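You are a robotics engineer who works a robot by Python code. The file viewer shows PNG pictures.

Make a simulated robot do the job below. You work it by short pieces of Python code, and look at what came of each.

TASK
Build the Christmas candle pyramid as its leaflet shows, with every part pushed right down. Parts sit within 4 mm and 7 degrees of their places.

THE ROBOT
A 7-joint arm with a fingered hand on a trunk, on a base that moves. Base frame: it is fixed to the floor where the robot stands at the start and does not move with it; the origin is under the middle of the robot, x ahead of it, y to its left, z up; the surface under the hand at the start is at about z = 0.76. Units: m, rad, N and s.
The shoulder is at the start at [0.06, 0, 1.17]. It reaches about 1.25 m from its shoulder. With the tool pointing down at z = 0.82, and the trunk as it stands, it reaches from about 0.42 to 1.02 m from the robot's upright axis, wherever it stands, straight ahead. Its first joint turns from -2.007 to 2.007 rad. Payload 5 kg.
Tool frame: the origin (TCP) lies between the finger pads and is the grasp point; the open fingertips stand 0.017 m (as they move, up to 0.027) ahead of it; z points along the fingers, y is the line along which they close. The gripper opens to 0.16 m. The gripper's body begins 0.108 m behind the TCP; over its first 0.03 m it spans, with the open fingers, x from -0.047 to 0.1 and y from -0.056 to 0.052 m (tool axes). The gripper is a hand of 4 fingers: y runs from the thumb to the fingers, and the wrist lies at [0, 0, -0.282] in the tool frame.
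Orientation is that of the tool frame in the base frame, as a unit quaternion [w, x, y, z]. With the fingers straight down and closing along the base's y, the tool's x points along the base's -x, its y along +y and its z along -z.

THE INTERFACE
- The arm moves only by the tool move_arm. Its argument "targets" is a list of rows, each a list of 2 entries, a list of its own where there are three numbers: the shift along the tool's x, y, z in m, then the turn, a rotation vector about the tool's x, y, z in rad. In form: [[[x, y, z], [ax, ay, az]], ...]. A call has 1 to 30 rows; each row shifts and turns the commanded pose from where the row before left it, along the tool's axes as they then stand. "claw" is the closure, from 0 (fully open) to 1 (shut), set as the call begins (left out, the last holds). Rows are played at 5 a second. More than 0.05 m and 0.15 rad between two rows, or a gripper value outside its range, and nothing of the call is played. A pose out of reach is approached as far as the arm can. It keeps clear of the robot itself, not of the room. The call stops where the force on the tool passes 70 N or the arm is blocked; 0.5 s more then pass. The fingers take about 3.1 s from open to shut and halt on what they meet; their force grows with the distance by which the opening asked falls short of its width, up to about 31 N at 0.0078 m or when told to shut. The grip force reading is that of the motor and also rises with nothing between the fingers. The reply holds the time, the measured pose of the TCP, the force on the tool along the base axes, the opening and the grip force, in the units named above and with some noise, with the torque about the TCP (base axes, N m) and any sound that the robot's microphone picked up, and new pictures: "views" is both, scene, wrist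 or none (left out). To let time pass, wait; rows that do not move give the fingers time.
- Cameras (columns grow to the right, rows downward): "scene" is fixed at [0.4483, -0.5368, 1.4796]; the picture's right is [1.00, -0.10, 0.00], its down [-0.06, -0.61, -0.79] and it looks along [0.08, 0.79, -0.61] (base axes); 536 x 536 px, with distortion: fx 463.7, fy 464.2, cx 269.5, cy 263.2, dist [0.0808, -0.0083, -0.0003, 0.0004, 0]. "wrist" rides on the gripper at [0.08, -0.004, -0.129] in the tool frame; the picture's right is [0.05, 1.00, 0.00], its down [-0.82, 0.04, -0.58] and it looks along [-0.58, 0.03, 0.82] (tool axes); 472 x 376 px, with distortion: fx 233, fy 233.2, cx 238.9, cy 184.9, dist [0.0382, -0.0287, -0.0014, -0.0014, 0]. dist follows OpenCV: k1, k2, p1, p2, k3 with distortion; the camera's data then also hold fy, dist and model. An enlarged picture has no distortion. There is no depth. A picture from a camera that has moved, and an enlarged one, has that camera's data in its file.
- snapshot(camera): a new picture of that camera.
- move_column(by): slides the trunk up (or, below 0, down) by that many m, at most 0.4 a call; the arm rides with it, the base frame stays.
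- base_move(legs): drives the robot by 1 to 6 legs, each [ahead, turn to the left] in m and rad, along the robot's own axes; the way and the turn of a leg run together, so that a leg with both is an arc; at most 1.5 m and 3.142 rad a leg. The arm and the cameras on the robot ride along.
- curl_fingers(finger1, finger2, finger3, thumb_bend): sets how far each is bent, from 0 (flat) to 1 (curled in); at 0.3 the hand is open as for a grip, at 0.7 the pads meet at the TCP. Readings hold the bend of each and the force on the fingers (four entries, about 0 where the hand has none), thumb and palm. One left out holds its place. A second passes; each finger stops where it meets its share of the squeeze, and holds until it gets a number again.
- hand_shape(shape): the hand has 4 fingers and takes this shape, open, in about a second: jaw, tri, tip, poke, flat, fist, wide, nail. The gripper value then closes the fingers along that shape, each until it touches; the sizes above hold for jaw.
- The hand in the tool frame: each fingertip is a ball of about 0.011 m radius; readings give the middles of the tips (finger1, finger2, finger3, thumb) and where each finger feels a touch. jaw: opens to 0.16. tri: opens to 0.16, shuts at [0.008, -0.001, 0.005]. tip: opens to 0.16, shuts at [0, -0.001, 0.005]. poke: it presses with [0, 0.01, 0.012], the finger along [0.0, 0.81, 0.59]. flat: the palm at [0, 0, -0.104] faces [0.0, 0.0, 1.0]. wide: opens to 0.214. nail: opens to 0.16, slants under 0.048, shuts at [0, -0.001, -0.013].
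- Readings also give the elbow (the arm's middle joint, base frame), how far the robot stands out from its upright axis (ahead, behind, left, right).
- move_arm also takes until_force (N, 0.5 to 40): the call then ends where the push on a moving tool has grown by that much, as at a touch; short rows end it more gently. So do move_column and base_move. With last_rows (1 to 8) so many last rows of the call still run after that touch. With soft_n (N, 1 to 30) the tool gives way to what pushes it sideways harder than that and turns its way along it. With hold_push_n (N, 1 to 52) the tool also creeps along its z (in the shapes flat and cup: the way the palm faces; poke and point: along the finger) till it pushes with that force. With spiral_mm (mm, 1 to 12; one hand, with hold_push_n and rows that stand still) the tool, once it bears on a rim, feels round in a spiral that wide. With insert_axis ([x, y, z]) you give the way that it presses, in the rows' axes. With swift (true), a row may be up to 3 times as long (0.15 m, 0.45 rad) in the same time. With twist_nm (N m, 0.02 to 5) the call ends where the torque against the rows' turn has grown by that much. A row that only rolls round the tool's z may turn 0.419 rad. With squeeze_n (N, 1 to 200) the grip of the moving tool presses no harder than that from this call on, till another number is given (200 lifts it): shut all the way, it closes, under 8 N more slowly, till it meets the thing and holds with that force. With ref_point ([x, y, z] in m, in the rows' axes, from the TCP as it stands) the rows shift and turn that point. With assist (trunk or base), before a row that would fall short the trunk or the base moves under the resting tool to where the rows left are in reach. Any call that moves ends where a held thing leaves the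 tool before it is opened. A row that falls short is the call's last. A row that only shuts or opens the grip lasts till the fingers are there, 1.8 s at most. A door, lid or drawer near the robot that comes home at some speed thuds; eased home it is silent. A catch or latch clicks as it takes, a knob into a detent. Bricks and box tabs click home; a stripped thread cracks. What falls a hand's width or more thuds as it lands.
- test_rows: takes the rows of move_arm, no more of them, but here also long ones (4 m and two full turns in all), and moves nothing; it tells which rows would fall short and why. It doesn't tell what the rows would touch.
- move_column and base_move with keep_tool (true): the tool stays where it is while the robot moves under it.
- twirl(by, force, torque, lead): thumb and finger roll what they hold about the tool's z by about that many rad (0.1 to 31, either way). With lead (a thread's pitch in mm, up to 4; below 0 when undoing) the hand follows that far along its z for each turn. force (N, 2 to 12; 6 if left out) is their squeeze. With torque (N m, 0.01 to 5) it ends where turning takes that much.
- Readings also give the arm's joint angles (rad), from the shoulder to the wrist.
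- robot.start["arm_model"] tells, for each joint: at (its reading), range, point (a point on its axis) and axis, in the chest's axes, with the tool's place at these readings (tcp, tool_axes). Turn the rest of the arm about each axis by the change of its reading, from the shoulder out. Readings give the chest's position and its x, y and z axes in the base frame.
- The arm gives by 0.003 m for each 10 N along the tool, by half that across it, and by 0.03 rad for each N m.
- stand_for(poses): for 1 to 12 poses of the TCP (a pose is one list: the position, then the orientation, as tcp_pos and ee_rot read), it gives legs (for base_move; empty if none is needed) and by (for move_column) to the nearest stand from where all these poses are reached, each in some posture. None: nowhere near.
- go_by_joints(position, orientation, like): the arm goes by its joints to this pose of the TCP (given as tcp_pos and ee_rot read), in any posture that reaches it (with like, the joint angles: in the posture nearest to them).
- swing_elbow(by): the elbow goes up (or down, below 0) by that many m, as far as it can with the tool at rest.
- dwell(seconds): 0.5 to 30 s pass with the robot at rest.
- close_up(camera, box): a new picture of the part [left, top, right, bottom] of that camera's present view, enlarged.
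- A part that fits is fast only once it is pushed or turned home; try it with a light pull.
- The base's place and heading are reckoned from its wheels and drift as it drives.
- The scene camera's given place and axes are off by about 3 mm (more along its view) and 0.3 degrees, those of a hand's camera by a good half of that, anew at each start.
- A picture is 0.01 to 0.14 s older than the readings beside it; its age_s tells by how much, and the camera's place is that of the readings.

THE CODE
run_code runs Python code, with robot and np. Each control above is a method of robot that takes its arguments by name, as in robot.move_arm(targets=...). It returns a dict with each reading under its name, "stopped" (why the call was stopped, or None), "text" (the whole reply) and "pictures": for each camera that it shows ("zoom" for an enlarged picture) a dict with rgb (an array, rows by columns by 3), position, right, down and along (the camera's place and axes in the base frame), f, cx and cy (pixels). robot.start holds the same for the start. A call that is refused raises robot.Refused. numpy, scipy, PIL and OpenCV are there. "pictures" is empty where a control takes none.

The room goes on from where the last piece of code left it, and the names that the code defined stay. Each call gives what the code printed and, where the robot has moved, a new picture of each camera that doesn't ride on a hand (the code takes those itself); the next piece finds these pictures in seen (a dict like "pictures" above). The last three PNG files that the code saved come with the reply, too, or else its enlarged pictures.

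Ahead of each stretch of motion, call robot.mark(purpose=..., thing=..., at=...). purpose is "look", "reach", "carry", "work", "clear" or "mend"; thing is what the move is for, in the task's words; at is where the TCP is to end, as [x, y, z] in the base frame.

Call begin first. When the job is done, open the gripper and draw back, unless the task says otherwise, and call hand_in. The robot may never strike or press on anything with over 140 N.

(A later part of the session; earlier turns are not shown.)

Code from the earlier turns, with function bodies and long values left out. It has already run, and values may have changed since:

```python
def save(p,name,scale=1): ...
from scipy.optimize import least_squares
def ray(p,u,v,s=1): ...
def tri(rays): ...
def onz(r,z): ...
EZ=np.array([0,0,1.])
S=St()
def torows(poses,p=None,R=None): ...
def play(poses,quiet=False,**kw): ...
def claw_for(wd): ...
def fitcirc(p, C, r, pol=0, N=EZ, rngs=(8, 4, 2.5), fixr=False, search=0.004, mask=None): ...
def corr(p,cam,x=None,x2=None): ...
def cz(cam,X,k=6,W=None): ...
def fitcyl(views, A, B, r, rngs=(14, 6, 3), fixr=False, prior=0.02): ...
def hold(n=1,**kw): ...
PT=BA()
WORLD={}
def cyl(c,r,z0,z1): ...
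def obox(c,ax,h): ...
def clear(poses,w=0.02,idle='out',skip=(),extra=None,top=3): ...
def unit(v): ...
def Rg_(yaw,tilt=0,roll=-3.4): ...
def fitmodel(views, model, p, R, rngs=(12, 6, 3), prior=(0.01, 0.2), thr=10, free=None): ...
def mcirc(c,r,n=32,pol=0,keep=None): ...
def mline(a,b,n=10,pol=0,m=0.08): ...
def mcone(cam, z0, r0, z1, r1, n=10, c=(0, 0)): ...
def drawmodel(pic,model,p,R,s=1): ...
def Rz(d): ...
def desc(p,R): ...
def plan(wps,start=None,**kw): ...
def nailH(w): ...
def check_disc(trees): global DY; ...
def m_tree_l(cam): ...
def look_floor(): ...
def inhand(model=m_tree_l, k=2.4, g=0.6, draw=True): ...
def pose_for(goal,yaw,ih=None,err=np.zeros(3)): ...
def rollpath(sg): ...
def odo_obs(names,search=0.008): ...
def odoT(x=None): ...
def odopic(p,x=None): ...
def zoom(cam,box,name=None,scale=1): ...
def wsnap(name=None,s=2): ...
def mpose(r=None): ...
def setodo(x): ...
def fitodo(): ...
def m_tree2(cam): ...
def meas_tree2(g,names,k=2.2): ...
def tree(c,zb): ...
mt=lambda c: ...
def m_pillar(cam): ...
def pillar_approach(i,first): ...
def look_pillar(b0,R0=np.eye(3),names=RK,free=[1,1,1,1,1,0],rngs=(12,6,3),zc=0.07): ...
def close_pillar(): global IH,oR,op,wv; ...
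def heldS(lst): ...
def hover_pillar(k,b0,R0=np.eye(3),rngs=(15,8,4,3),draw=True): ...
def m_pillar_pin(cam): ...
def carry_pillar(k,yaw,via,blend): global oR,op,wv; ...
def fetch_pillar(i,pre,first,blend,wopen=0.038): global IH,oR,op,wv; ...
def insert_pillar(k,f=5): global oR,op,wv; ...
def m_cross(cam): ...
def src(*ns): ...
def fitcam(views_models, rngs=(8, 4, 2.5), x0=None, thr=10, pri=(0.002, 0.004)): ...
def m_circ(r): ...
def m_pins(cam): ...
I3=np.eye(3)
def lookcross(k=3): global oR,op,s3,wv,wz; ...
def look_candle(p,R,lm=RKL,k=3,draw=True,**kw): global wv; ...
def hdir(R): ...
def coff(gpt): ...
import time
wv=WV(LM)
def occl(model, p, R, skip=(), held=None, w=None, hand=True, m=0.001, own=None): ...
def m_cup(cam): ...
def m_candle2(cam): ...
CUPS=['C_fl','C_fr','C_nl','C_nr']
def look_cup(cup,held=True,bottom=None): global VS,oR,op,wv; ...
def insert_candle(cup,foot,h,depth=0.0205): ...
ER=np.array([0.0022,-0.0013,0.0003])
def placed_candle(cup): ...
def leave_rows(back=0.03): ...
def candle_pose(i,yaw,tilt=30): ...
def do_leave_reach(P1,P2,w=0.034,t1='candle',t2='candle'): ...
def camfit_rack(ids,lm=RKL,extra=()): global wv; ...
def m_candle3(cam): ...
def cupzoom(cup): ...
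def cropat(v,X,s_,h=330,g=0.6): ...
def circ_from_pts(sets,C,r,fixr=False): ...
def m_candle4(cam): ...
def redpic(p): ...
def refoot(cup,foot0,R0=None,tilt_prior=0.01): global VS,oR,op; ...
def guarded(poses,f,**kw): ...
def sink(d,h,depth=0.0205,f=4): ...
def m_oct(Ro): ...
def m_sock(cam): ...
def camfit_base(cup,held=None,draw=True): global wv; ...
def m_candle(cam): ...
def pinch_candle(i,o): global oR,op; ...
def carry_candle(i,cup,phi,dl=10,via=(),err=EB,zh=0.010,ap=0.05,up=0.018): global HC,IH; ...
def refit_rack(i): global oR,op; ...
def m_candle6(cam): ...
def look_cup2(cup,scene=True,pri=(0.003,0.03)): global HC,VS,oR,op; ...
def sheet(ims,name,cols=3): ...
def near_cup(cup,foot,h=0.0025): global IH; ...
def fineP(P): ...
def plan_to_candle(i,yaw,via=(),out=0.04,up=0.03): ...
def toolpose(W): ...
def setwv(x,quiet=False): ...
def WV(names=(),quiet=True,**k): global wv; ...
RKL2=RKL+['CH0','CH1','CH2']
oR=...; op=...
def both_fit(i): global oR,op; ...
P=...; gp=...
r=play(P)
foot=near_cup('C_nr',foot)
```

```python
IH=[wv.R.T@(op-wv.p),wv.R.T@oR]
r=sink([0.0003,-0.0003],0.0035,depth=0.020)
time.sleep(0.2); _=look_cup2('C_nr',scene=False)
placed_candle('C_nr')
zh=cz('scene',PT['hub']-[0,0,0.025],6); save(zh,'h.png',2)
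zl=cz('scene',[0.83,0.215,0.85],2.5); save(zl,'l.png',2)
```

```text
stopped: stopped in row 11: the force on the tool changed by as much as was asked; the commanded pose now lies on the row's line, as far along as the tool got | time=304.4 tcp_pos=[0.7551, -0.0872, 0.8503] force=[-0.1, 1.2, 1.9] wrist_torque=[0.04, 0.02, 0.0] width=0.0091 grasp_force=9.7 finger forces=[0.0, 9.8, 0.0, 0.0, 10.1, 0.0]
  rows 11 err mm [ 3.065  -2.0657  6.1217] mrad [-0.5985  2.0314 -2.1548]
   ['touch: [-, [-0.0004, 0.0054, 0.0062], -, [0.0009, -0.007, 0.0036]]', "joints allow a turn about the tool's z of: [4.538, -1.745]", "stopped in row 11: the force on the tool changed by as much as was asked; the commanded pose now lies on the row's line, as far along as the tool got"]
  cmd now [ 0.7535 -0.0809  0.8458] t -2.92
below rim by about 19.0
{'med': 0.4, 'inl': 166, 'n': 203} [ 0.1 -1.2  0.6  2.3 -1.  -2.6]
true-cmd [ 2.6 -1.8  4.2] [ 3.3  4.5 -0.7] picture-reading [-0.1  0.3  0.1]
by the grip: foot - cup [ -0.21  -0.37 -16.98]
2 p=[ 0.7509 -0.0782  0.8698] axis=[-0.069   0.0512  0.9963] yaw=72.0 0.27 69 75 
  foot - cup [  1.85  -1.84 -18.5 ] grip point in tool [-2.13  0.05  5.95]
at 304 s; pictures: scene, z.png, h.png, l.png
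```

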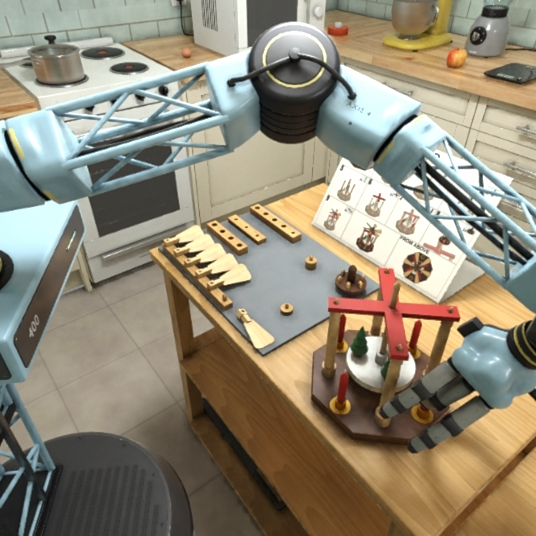

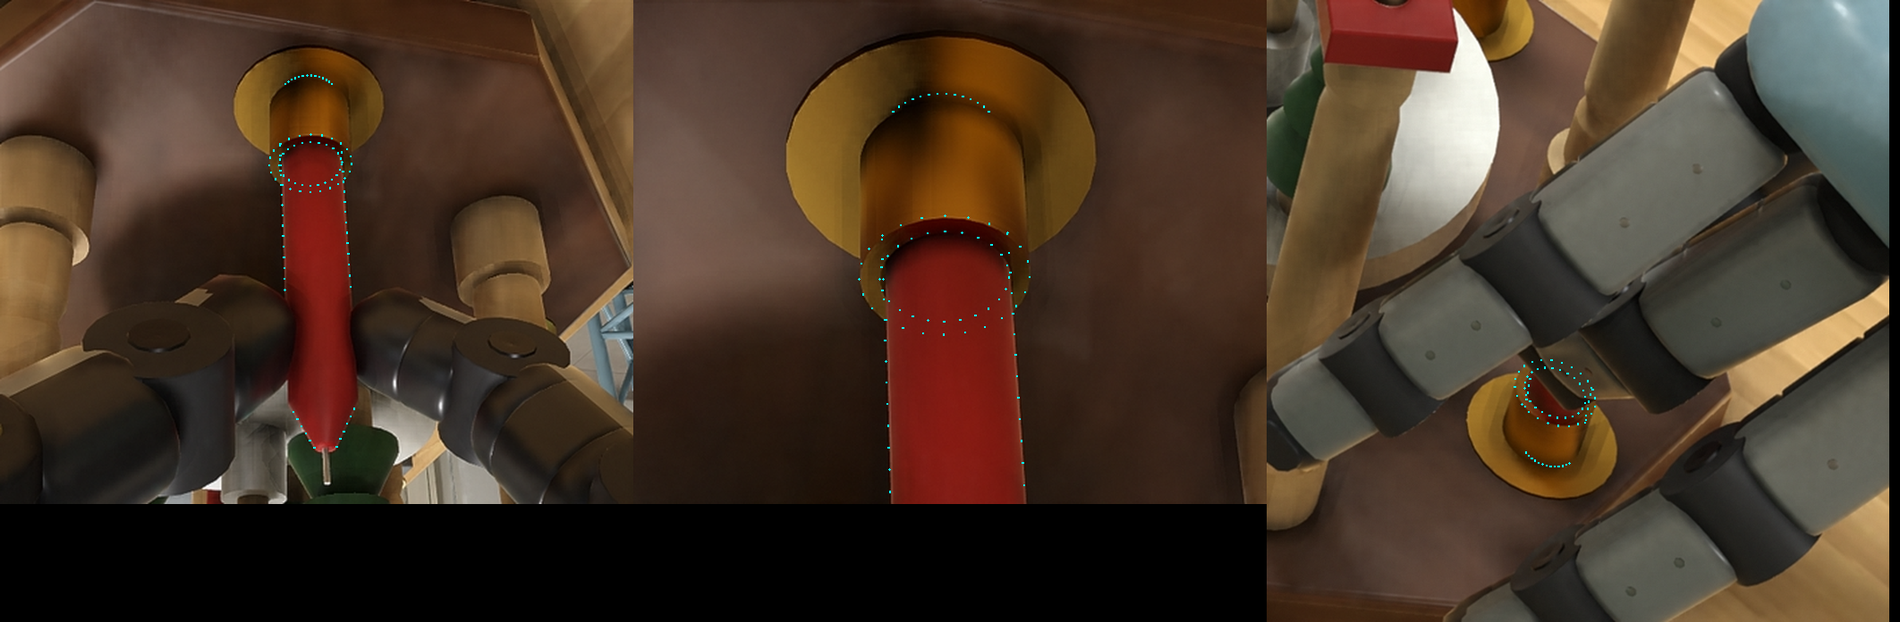

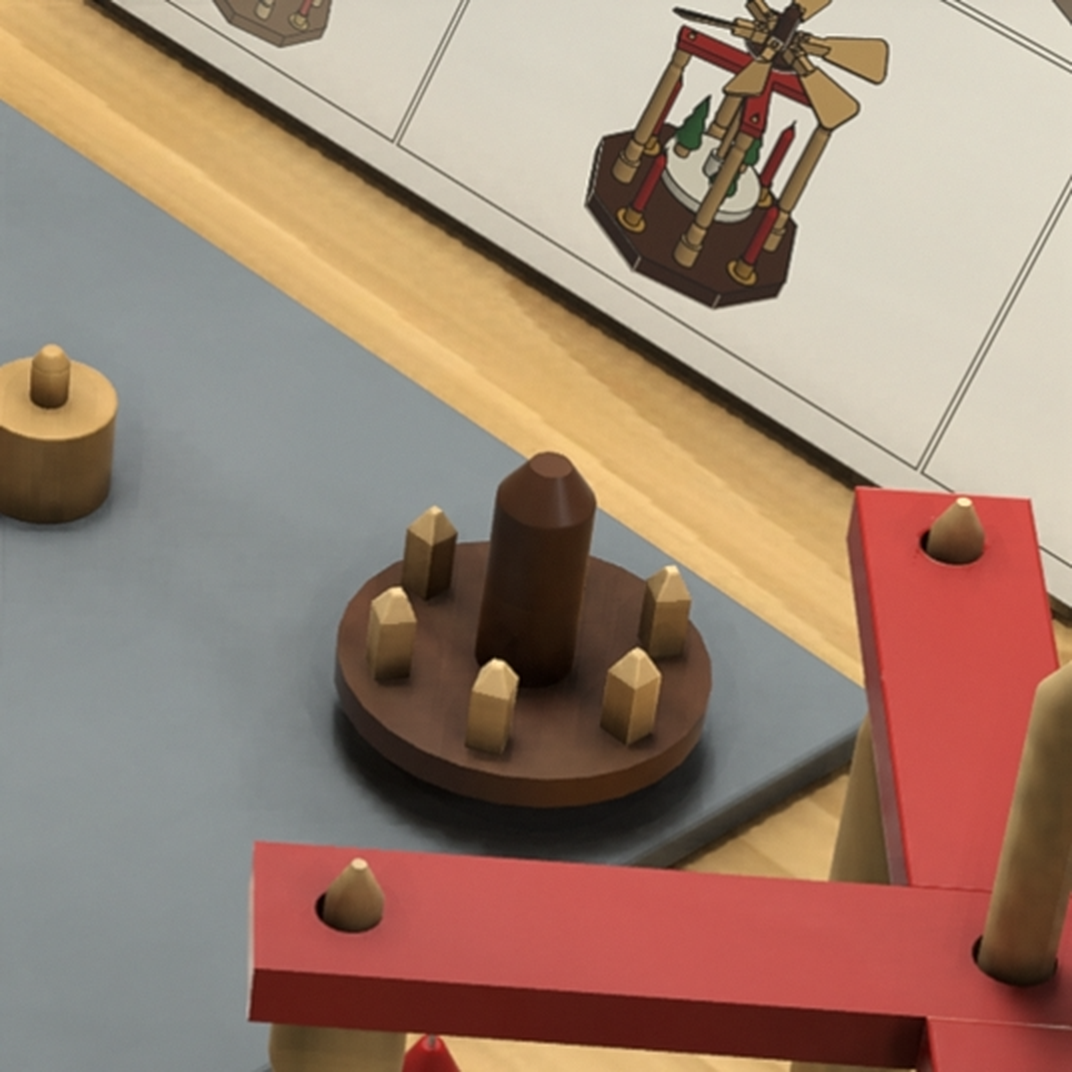

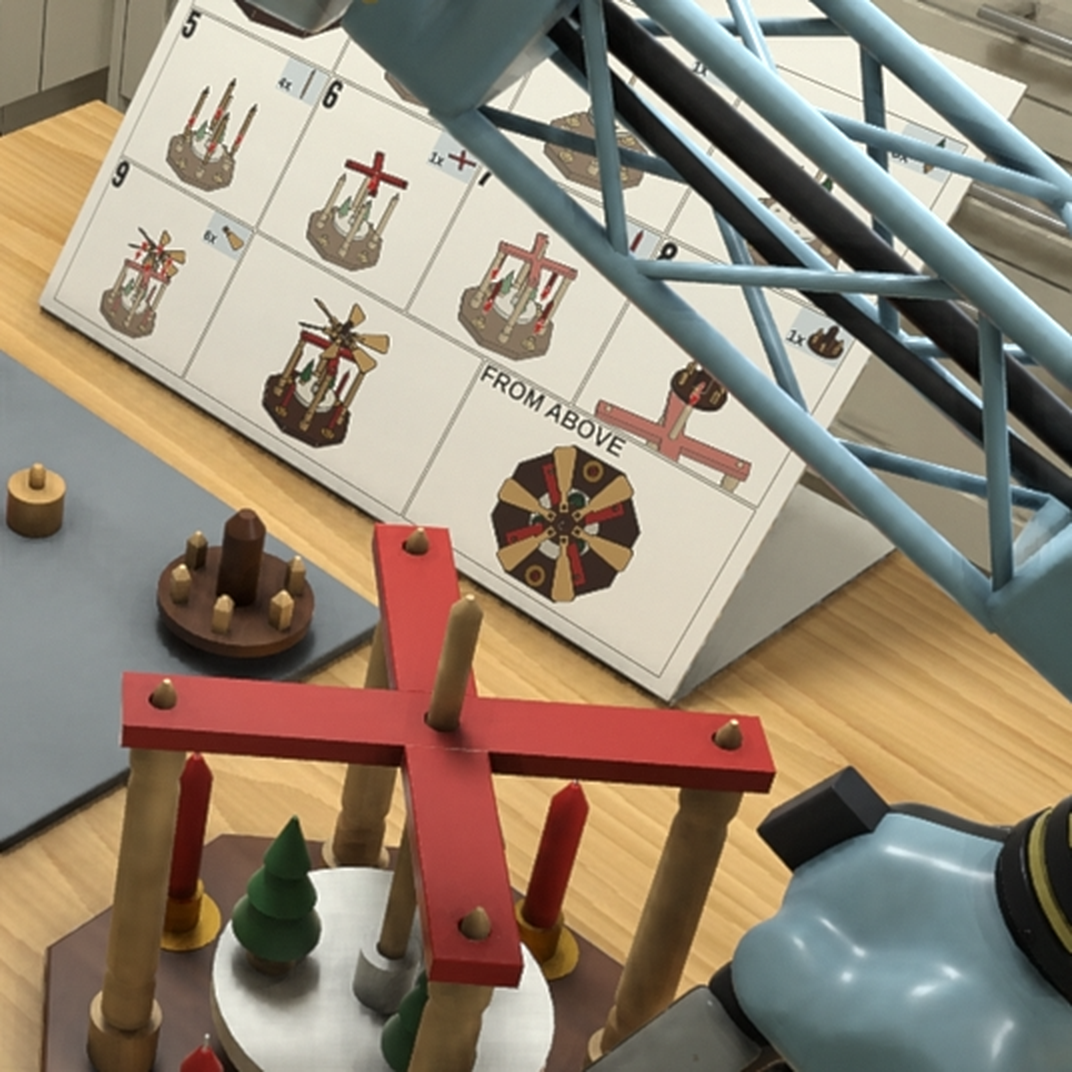

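```python
H0=PT['hub'].copy(); print(H0, WORLD['hub'])
def onaxis(u,v,c=H0): X,e=tri([ray(zh,u,v,2),(c,EZ)]); return X,e
print('knob top',onaxis(549,466)); print('plate',onaxis(523,661))
zp=onaxis(523,661)[0][2]
C,r_,e,sh=fitcirc(zh,[*H0[:2],zp],0.035,0,search=0.001); print(C,r_,e,sh)
tips=[(435,510),(394,591),(498,663),(639,652),(672,570)]
for z in (0.812,0.814,0.816,0.818):
    Q=np.array([onz(ray(zh,u,v,2),z) for u,v in tips])[:,:2]
    s=least_squares(lambda x:np.linalg.norm(Q-x[:2],axis=1)-x[2],[*H0[:2],0.025]); print(z,s.x,np.round(np.degrees(np.arctan2(*(Q-s.x[:2]).T[::-1]))%60,1))
print(fitcyl([(zh,0.15,0.85)],[*H0[:2],zp],[*H0[:2],0.826],0.009,rngs=(6,3,2),prior=0.001))
```

```text
[0.7153 0.2699 0.8352] [('c', array([0.7153, 0.2701]), 0.035, 0.77, 0.808), ('c', array([0.7153, 0.2701]), 0.009, 0.77, 0.8355)]
knob top (array([0.7152, 0.2699, 0.8347]), [np.float64(0.07), np.float64(0.07)])
plate (array([0.7154, 0.2699, 0.787 ]), [np.float64(0.09), np.float64(0.09)])
[0.7159 0.2712 0.787 ] 0.03593805472375671 0.12276420893212636 0.8163265306122449
0.812 [0.7134 0.2641 0.0269] [1.6 1.8 2.2 2.6 1.2]
0.814 [0.7126 0.2617 0.0268] [1.6 1.8 2.2 2.6 1.2]
0.816 [0.7118 0.2593 0.0267] [1.6 1.8 2.2 2.6 1.2]
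0.818 [0.711  0.2569 0.0266] [1.6 1.8 2.2 2.6 1.2]
(array([0.7153, 0.2699, 0.787 ]), array([0.7154, 0.2699, 0.826 ]), np.float64(0.009142907298221887), 0.19846005906914227, 1.0)
at 304 s; pictures: none, as the robot has not moved
```

```python
HY=1.9; HP=np.array([0.7154,0.2699,0.788]); RP_=0.027
def hub_world(p,yaw):
    o=[cyl(p,0.036,p[2]-0.008,p[2]),cyl(p,0.009,p[2],p[2]+0.039),cyl(p,0.006,p[2],p[2]+0.047)]
    for k in range(6):
        e=Rz(yaw+60*k)@[1,0,0]; o+=[obox(p+RP_*e+[0,0,0.007],e,[0.0035,0.0035,0.007]),cyl(p+RP_*e,0.002,p[2],p[2]+0.019)]
    return o
WORLD['hub']=hub_world(HP,HY)
def m_hub(cam):  # origin: middle of the plate's top
    h=unit(cam*[1,1,0]); s_=np.cross(EZ,h)
    o=[mcirc([0,0,0],0.036,60,keep=lambda X:(X@h>0)|(abs(X@s_)>0.03))]+mcone(cam,0.008,0.009,0.038,0.009,8)+[mcirc([0,0,0.047],0.004,16)]
    if cam[2]<1.5*np.linalg.norm(cam[:2]): o.append(mcirc([0,0,-0.008],0.036,60,keep=lambda X:X@h>0.008))
    for k in range(6):
        Q=Rz(60*k); c=Q@[RP_,0,0]
        if c@h<0 and abs(c@s_)<0.015: continue
        cs=[c+Q@[a*0.0035,b*0.0035,0] for a in(-1,1) for b in(-1,1)]; n=np.cross(EZ,unit((cam-c)*[1,1,0])); t=[q@n for q in cs]
        for q in (cs[int(np.argmin(t))],cs[int(np.argmax(t))]): o.append(mline(q+[0,0,0.001],q+[0,0,0.0135],5))
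    return o
drawmodel(zh,m_hub,HP,Rz(HY),2).crop((280,400,780,850)).save('h.png')
HGZ=0.034
def hub_pose(yaw): R=Rg_(yaw,0,-2.8); return HP+[0,0,HGZ]-R@np.array([0,0,0.005])-ER,R
for yaw in (31.9,91.9,151.9,211.9):
    p,R=hub_pose(yaw); print(yaw,clear([(p+ER,R)],0.032,'out',top=3),clear([(p+ER,R)],0.018,'both',skip=('hub',),top=2))
pgh,Rh=hub_pose(91.9)
P1=leave_rows(); o=hdir(S.R)
P2=plan([(P1[-1][0]+0.03*o+[0,0,0.025],S.R),(np.array([0.63,-0.185,0.905]),Rg_(190,28,-2.8)),(np.array([0.51,-0.05,0.905]),Rg_(140,15,-2.8)),(np.array([0.53,0.15,0.90]),Rg_(100,5,-2.8)),(pgh+[0,0,0.055],Rh),(pgh+[0,0,0.014],Rh)],start=P1[-1],blend=0.05,v=0.042,v0=0.5,v1=0.25)
print(len(P2),clear(fineP(P1[2:]+P2),0.034,'both',top=7)); print(robot.test_rows(targets=torows((P1+P2)[:30]))['text'])
```

```text
31.9 [(4.8, 'hub', 'thumbtip', 0), (23.6, 'leaflet', 'idle', 0), (36.3, 'mat', 'thumbtip', 0)] [(23.6, 'leaflet', 'idle', 0), (36.7, 'mat', 'thumbtip', 0)]
91.9 [(4.8, 'hub', 'thumbtip', 0), (36.3, 'mat', 'thumbtip', 0), (42.5, 'table', 'thumbtip', 0)] [(36.5, 'xstand', 'idle', 0), (36.7, 'mat', 'thumbtip', 0)]
151.9 [(4.8, 'hub', 'thumbtip', 0), (32.2, 'xstand', 'idle', 0), (36.3, 'mat', 'thumbtip', 0)] [(15.7, 'xstand', 'idle', 0), (36.7, 'mat', 'thumbtip', 0)]
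211.9 [(4.8, 'hub', 'thumbtip', 0), (36.3, 'mat', 'thumbtip', 0), (42.5, 'table', 'thumbtip', 0)] [(36.7, 'mat', 'thumbtip', 0), (42.9, 'table', 'thumbtip', 0)]
26 [(7.4, 'pcC_nr', 'thumbtip', 1), (7.5, 'hub', 'thumbtip', 84), (19.7, 'ppP_right', 'thumb', 0), (21.0, 'ppP_near', 'idle', 0), (23.0, 'disc', 'thumbtip', 0), (24.2, 'cross', 'palm', 0), (33.0, 'sockets', 'thumbtip', 0)]
every row is in reach
fingertips at the last pose, as now bent (base frame): [[0.683, 0.36, 0.859], [0.715, 0.28, 0.854], [0.743, 0.36, 0.858], [0.716, 0.249, 0.854]]
at 304 s; pictures: scene, h.png
```

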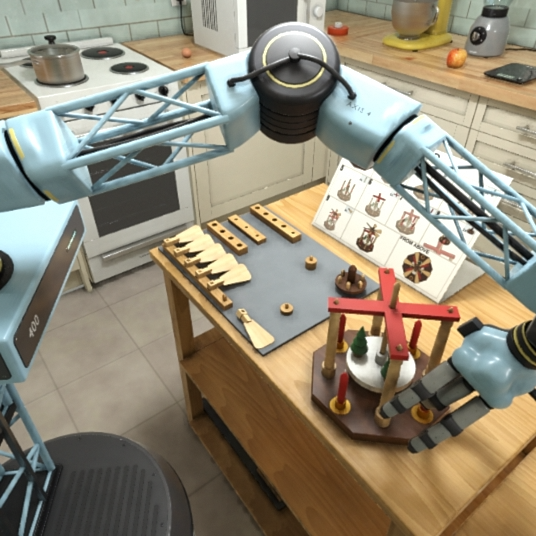

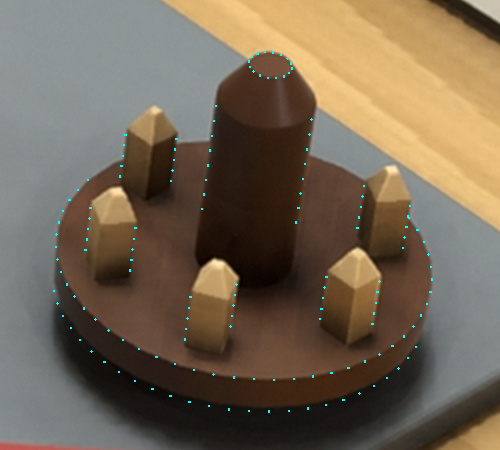

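```python
S.p=S.p+[0,0,0.002]
P1=leave_rows(); o=hdir(S.R)
P2=plan([(P1[-1][0]+0.03*o+[0,0,0.025],S.R),(np.array([0.63,-0.185,0.905]),Rg_(190,28,-2.8)),(np.array([0.51,-0.05,0.905]),Rg_(140,15,-2.8)),(np.array([0.53,0.15,0.90]),Rg_(100,5,-2.8)),(pgh+[0,0,0.055],Rh),(pgh+[0,0,0.012],Rh)],start=P1[-1],blend=0.05,v=0.042,v0=0.5,v1=0.25)
r=do_leave_reach(P1,P2,t2='hub'); print(r['joint angles'])
WV(); wsnap('w.png',2); save(cz('scene',[0.7,-0.01,0.87],2.6),'b.png',2)
```

```text
stopped: None | time=306.9 tcp_pos=[0.7733, -0.1086, 0.8661] force=[-0.4, -0.3, -0.5] wrist_torque=[-0.01, -0.01, 0.01] width=0.0329 grasp_force=0.0 finger forces=[0.0, 0.0, 0.1, 0.0, 0.0, 0.0]
stopped: None | time=312.6 tcp_pos=[0.7165, 0.2662, 0.8415] force=[-0.6, -0.6, -0.7] wrist_torque=[0.02, -0.06, 0.03] width=0.0329 grasp_force=0.1 finger forces=[0.0, 0.1, 0.0, 0.0, 0.1, 0.1]
  rows 26 err mm [ 3.1643 -0.6593  3.4115] mrad [-0.9784  5.2945 -0.4625]
   ["joints allow a turn about the tool's z of: [1.92, -4.712]"]
[-1.101, 1.299, -1.192, 1.677, -1.777, -1.206, 1.049]
at 313 s; pictures: scene, w.png, b.png
```

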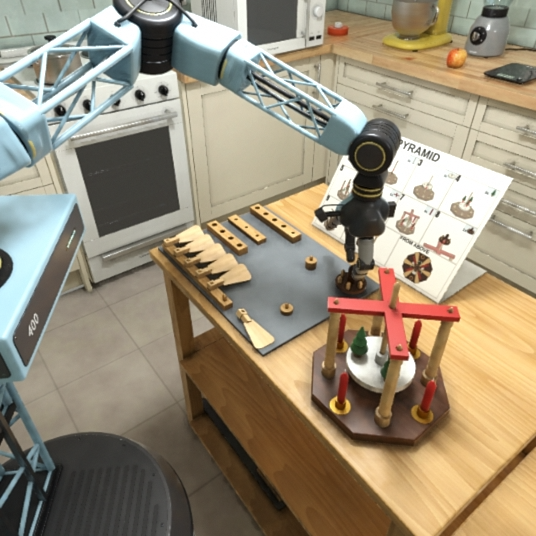

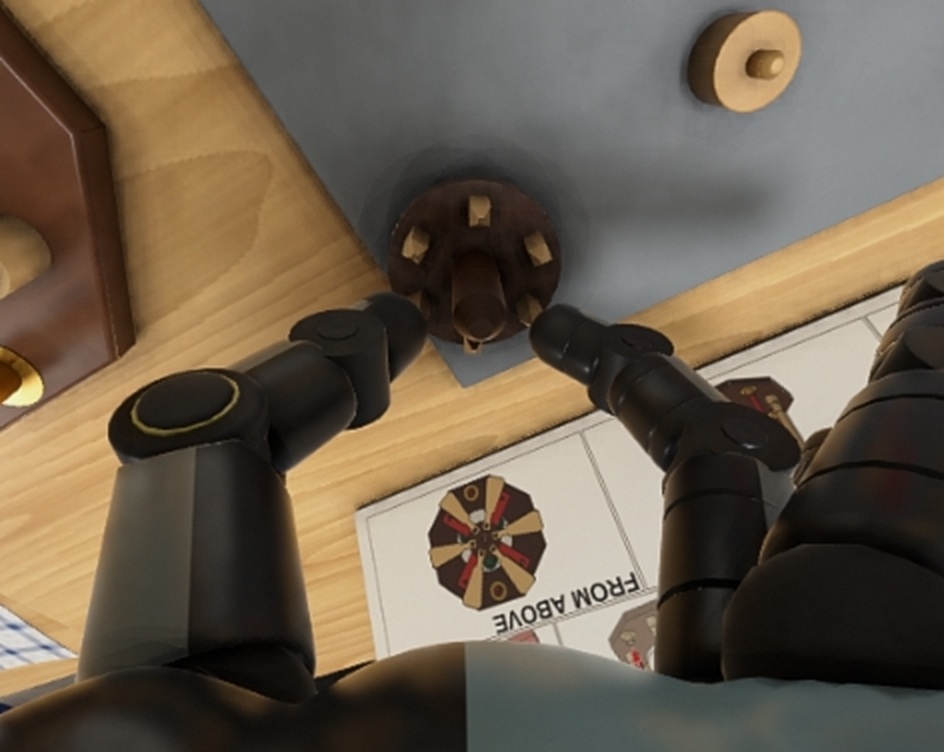

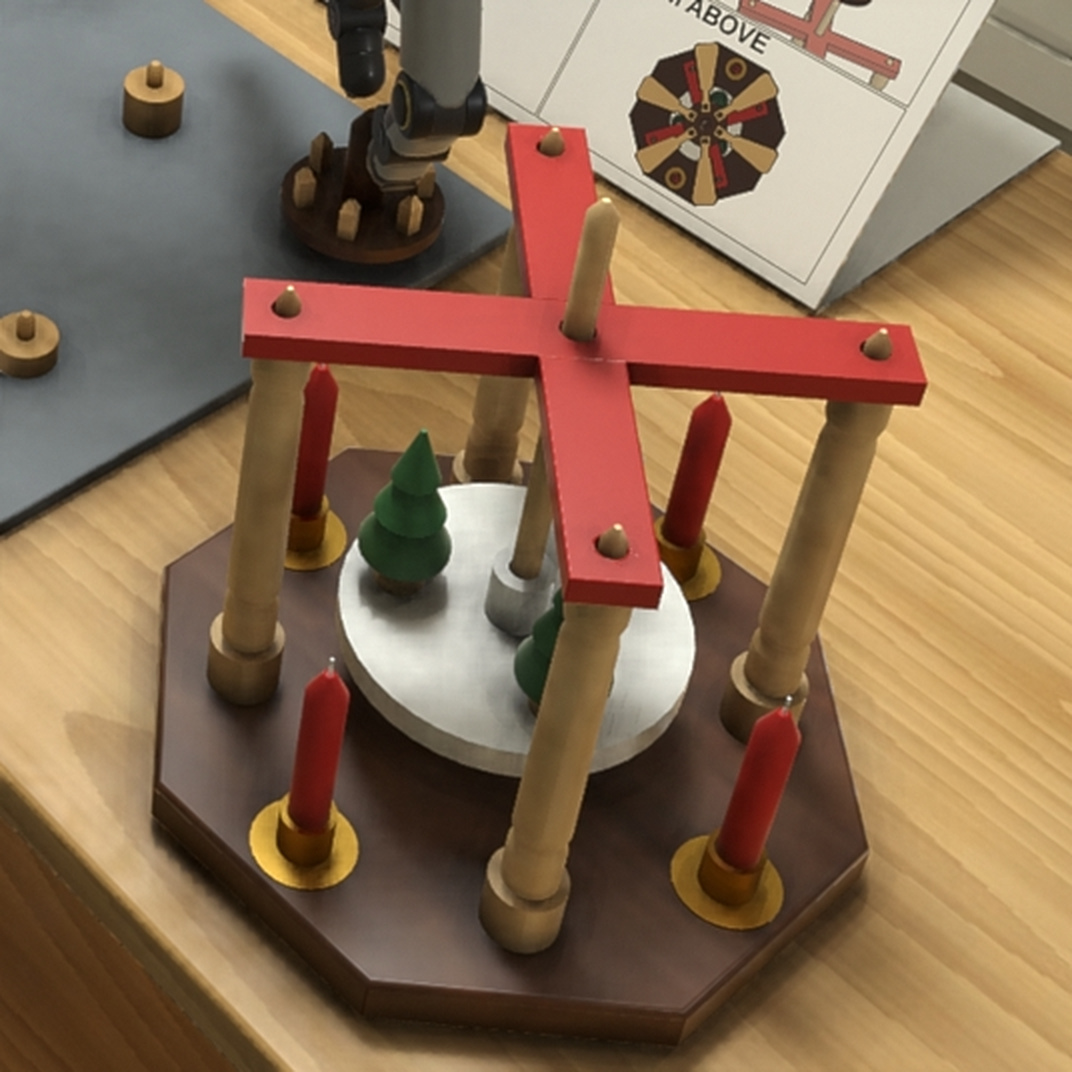

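```python
print('elbow',S.last['elbow'])
for k in CUPS:
    p_=np.array([*PT[k][:2],0.8705]); z_=cz('scene',p_-[0,0,0.03],6); mm=occl(lambda cam:mcone(cam,-0.068,0.00695,-0.013,0.00695,14)+mcone(cam,-0.0105,0.0066,-0.001,0.0019,6),p_,I3,skip=('pc'+k,'sockets','base'),m=0.0003)
    p2,R2,inf=fitmodel([z_],mm,p_,I3,rngs=(8,4,2.5),prior=(0.002,0.01),free=[1,0,1,1,1,0]); print(k,desc(p2,R2),inf['inl'],inf['n'])
def gam(p,g=0.55):
    q={k:v for k,v in p.items() if not k.startswith('_')}; q['rgb']=(np.asarray(p['rgb'])/255.)**g*255; return q
def look_hub(p,R,cam=None,draw=True,k=3.5,skip=('hub',),pri=(0.005,0.05),free=None):
    vs=[gam(cz('scene',p+[0,0,0.015],6)),gam(wv.z(p+[0,0,0.015],k))]; mm=occl(m_hub,p,R,skip=skip,m=0.0005)
    p,R,inf=fitmodel(vs,mm,p,R,rngs=(12,6,3,2),prior=pri,thr=6,free=free); print(desc(p,R),inf)
    if draw: sheet([drawmodel(v,mm,p,R,s_) for v,s_ in zip(vs,(1.6,2))],'o.png',2)
    return p,R
op,oR=look_hub(HP,Rz(HY)); o=coff(op+oR@[0,0,HGZ])
zl=wv.z(onz(ray(corr(wv.W,'wrist'),486,540,2),0.80),4.5); save(zl,'l.png',2)
```

```text
elbow [0.3178, 0.4117, 1.2885]
C_fl p=[0.6472 0.0823 0.871 ] axis=[0.0027 0.001  1.    ] yaw=-0.0 26 26
C_fr p=[0.7832 0.0551 0.8709] axis=[-0.0003 -0.0025  1.    ] yaw=-0.0 46 46
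C_nl p=[ 0.6197 -0.0536  0.8713] axis=[ 0.0049 -0.0028  1.    ] yaw=0.0 45 46
C_nr p=[ 0.7557 -0.0809  0.8713] axis=[-0.0012  0.0014  1.    ] yaw=0.0 44 46
p=[0.7152 0.2694 0.7891] axis=[0.001  0.0005 1.    ] yaw=1.9 {'med': 0.41, 'inl': 171, 'n': 209, 'sd': [0.03, 0.02, 0.09, 1.06, 1.61, 0.99]}
offset along, across, up [  0.82   1.24 -13.95]
at 313 s; pictures: o.png, l.png
```

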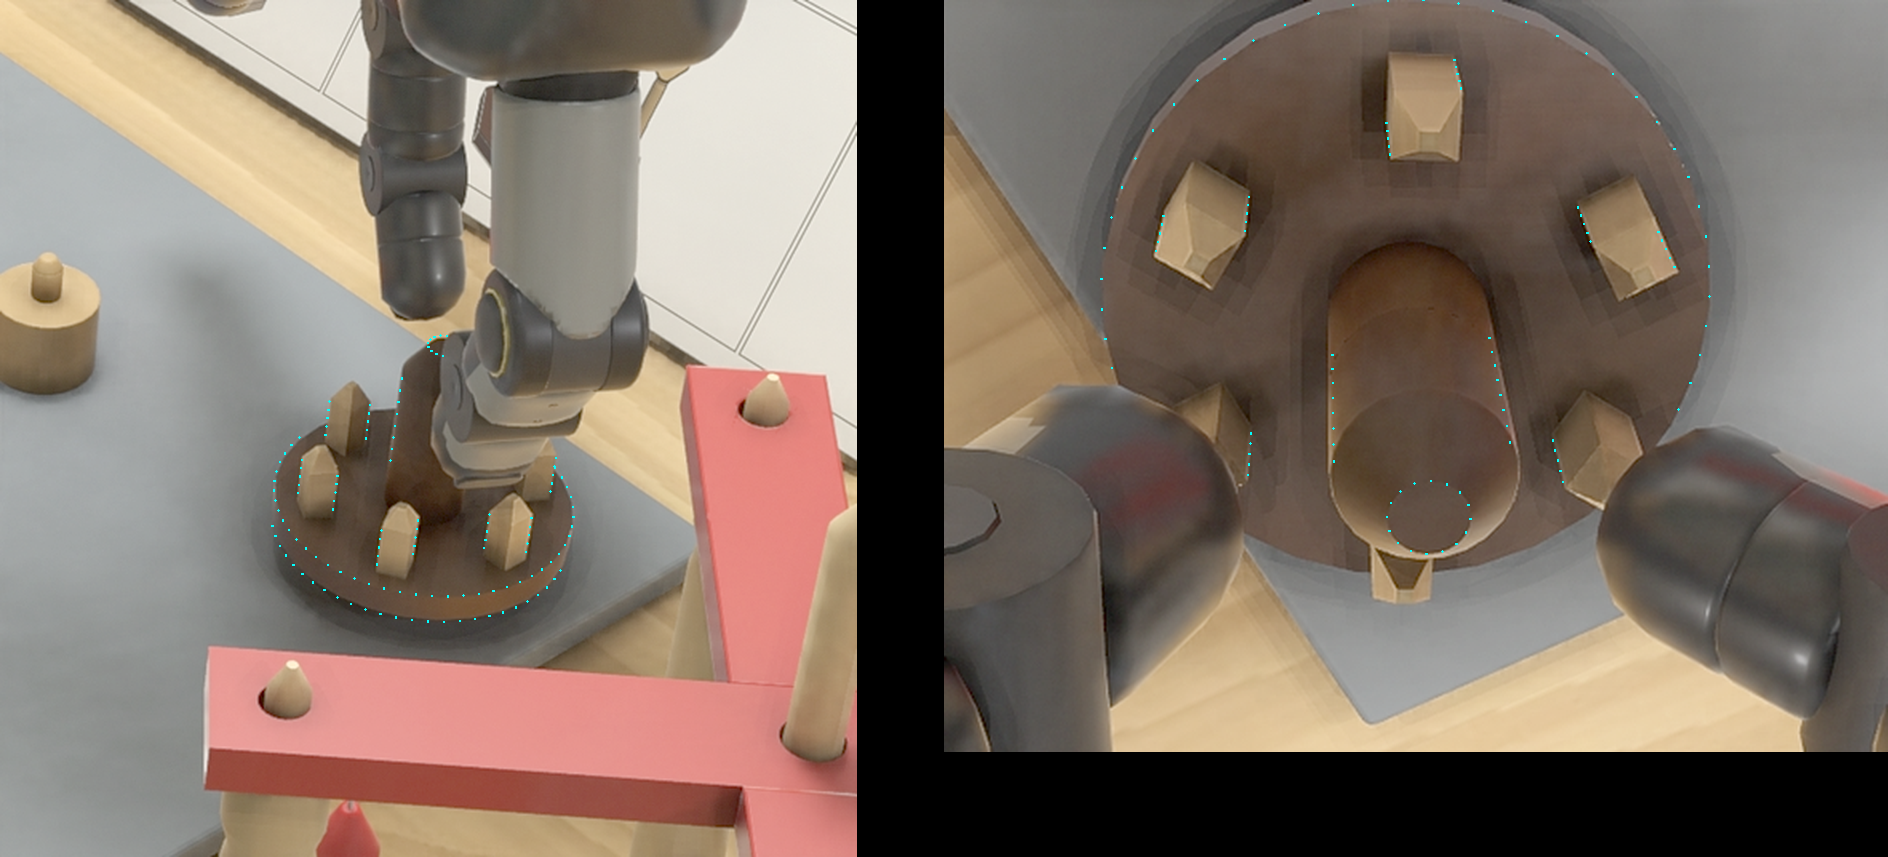

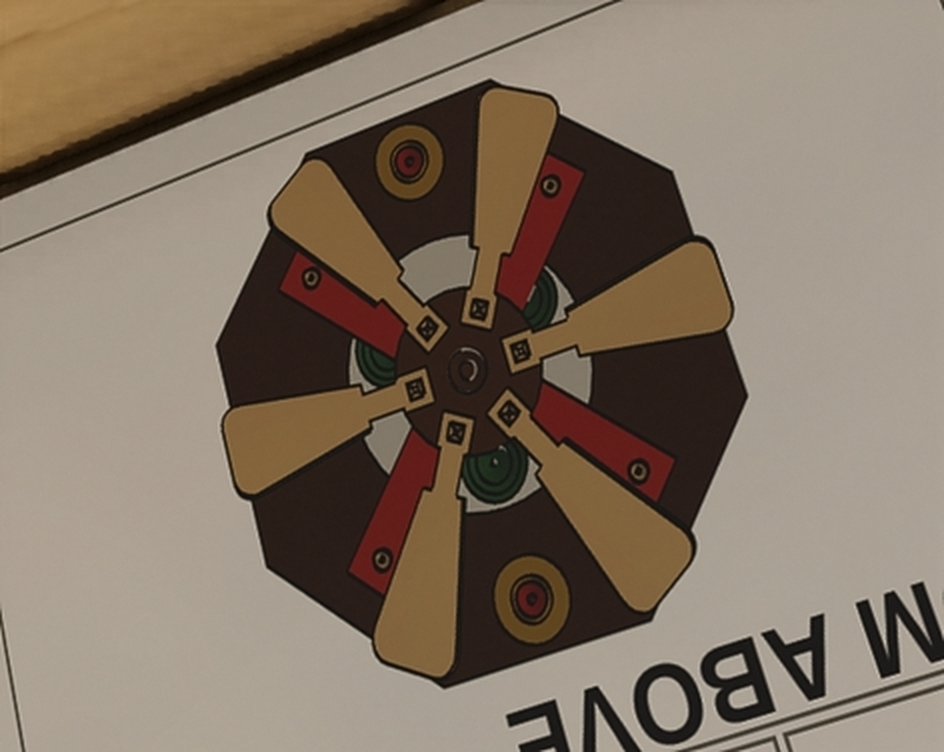

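```python
HGZ=0.033
d=o[0]*hdir(S.R)+o[1]*unit(S.R[:,1]*[1,1,0])+[0,0,o[2]-0.001]; S.e=wv.err.copy()
r=guarded([(S.p+d*t,S.R) for t in (0.3,0.7,0.92,1)],3,claw=claw_for(0.027)); time.sleep(0.4); print(r['bend'])
WV(); op,oR=look_hub(op,oR,k=3); o=coff(op+oR@[0,0,HGZ])
```

```text
stopped: None | time=313.8 tcp_pos=[0.7158, 0.2658, 0.8247] force=[-0.4, -0.3, 0.1] wrist_torque=[-0.01, 0.02, 0.01] width=0.0276 grasp_force=0.1 finger forces=[0.0, 0.0, 0.0, 0.1, 0.0, 0.0]
  rows 4 err mm [ 3.3233 -2.2769  1.5662] mrad [ 1.0189  5.381  -2.4616]
   ["joints allow a turn about the tool's z of: [1.92, -4.712]"]
[0.02, 0.64, 0.02, 0.63]
p=[0.7154 0.2695 0.7891] axis=[-0.0019  0.0002  1.    ] yaw=1.8 {'med': 0.48, 'inl': 147, 'n': 199, 'sd': [0.05, 0.04, 0.08, 1.29, 1.95, 1.39]}
offset along, across, up [0.6  0.17 1.63]
at 314 s; pictures: scene, o.png
```

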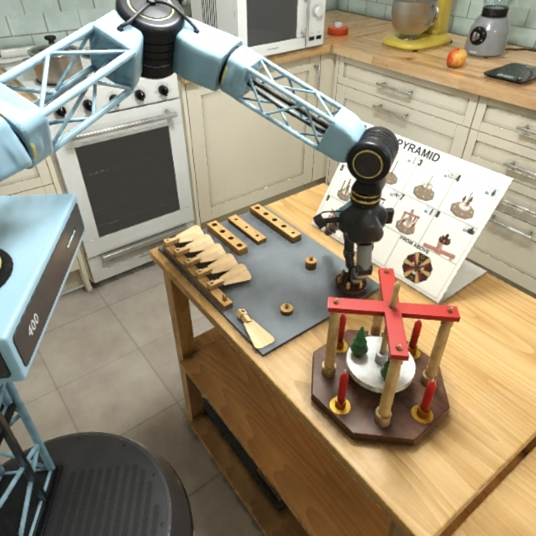

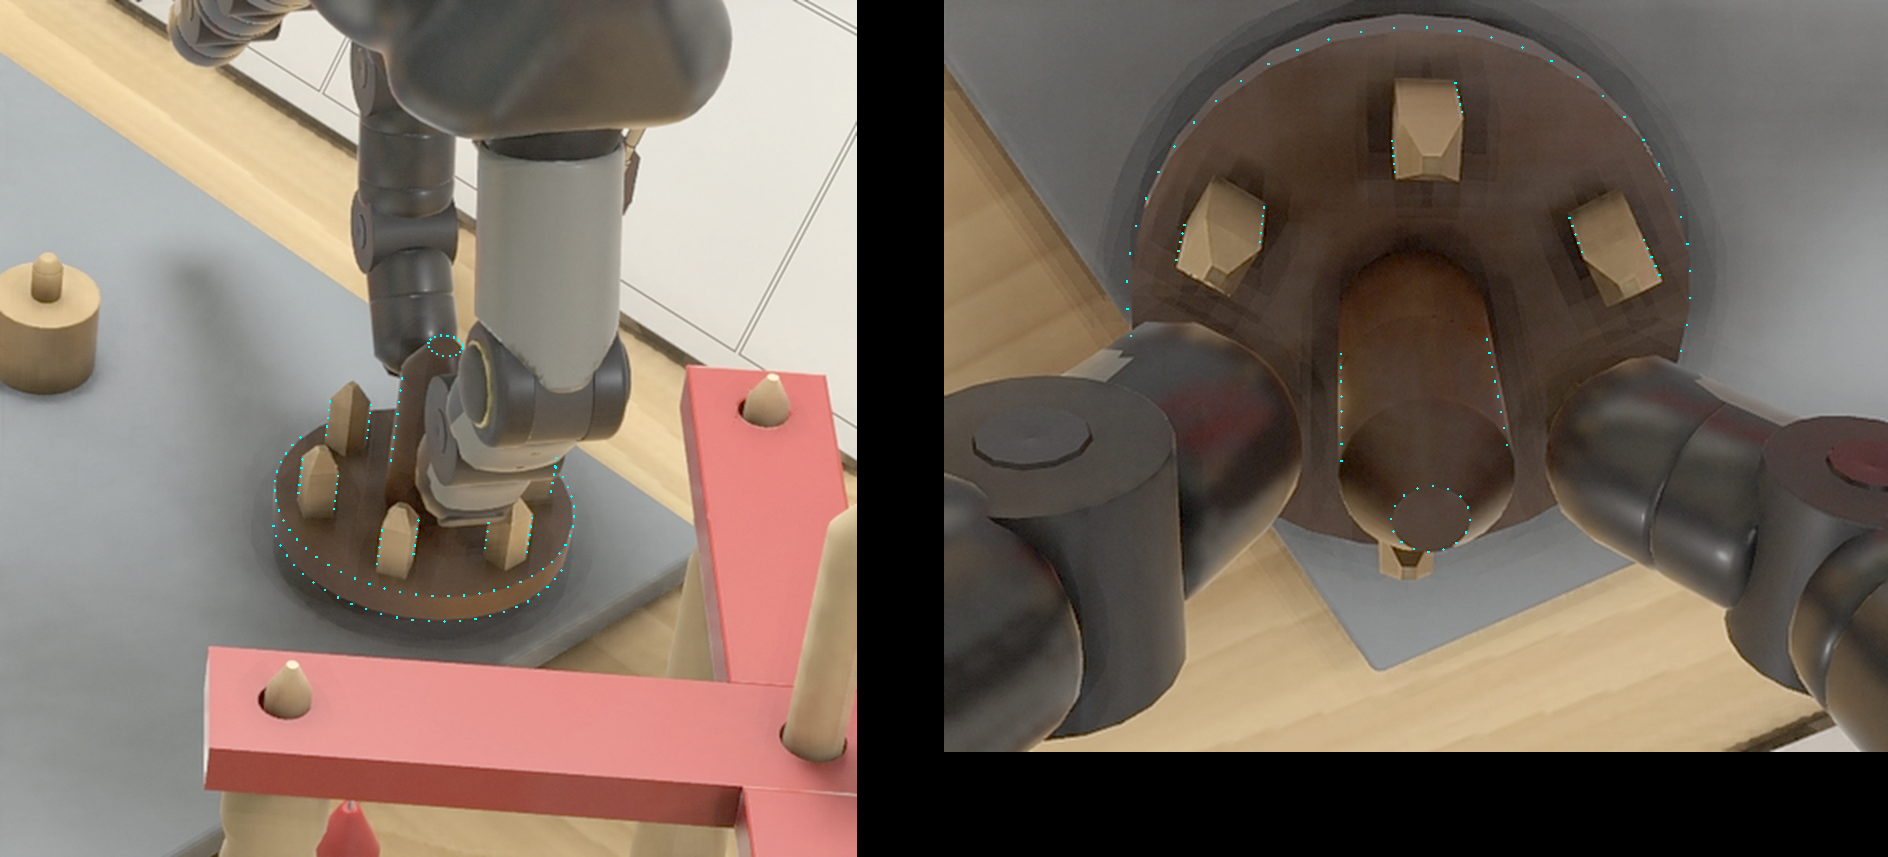

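```python
r=robot.curl_fingers(finger2=0.76,thumb_bend=0.76); S.last=r; print(r['text'])
time.sleep(0.3); WV(); op,oR=look_hub(op,oR,k=3); o=coff(op+oR@[0,0,HGZ]); wsnap('w.png',2)
```

```text
time: 314.6
tcp_pos: [0.7147, 0.2661, 0.8254]
ee_rot: [-0.003, -0.013, 1.0, 0.025]
force: [0.4, -0.2, 1.0]
mean force: [-0.18, -0.1, -0.05]
wrist_torque: [-0.03, -0.01, 0.02]
width: 0.1314
grasp_force: 5.3
shape: fingers
bend: [0.02, 0.66, 0.01, 0.66]
finger forces: [0.0, 4.8, 0.0, 0.1, 4.9, 0.0]
fingertips: [[0.0295, 0.1248, -0.0154], [-0.0005, 0.0201, 0.0039], [-0.03, 0.1248, -0.0149], [-0.0003, -0.0184, 0.0037]]
touch: [-, [0.0, 0.0116, 0.0046], -, [0.0001, -0.0065, 0.0045]]
joint angles: [-1.1, 1.312, -1.175, 1.681, -1.759, -1.189, 1.042]
elbow: [0.3205, 0.4138, 1.2815]
trunk travel left (down, up): [-0.523, 0.467]
robot x, y, heading: [0.001, -0.0032, -0.008]
stands out: [0.776, 0.31, 0.509, 0.35]
chest position: [-0.0004, 0.0009, 1.1697]
chest axes: [[1.0, -0.0055, -0.0001], [0.0055, 1.0, -0.0003], [0.0001, 0.0003, 1.0]]
p=[0.7157 0.2717 0.7886] axis=[-0.038   0.0539  0.9978] yaw=2.9 {'med': 0.39, 'inl': 139, 'n': 179, 'sd': [0.03, 0.03, 0.08, 1.46, 1.88, 1.34]}
offset along, across, up [0.12 3.01 1.93]
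at 315 s; pictures: scene, o.png, w.png
```

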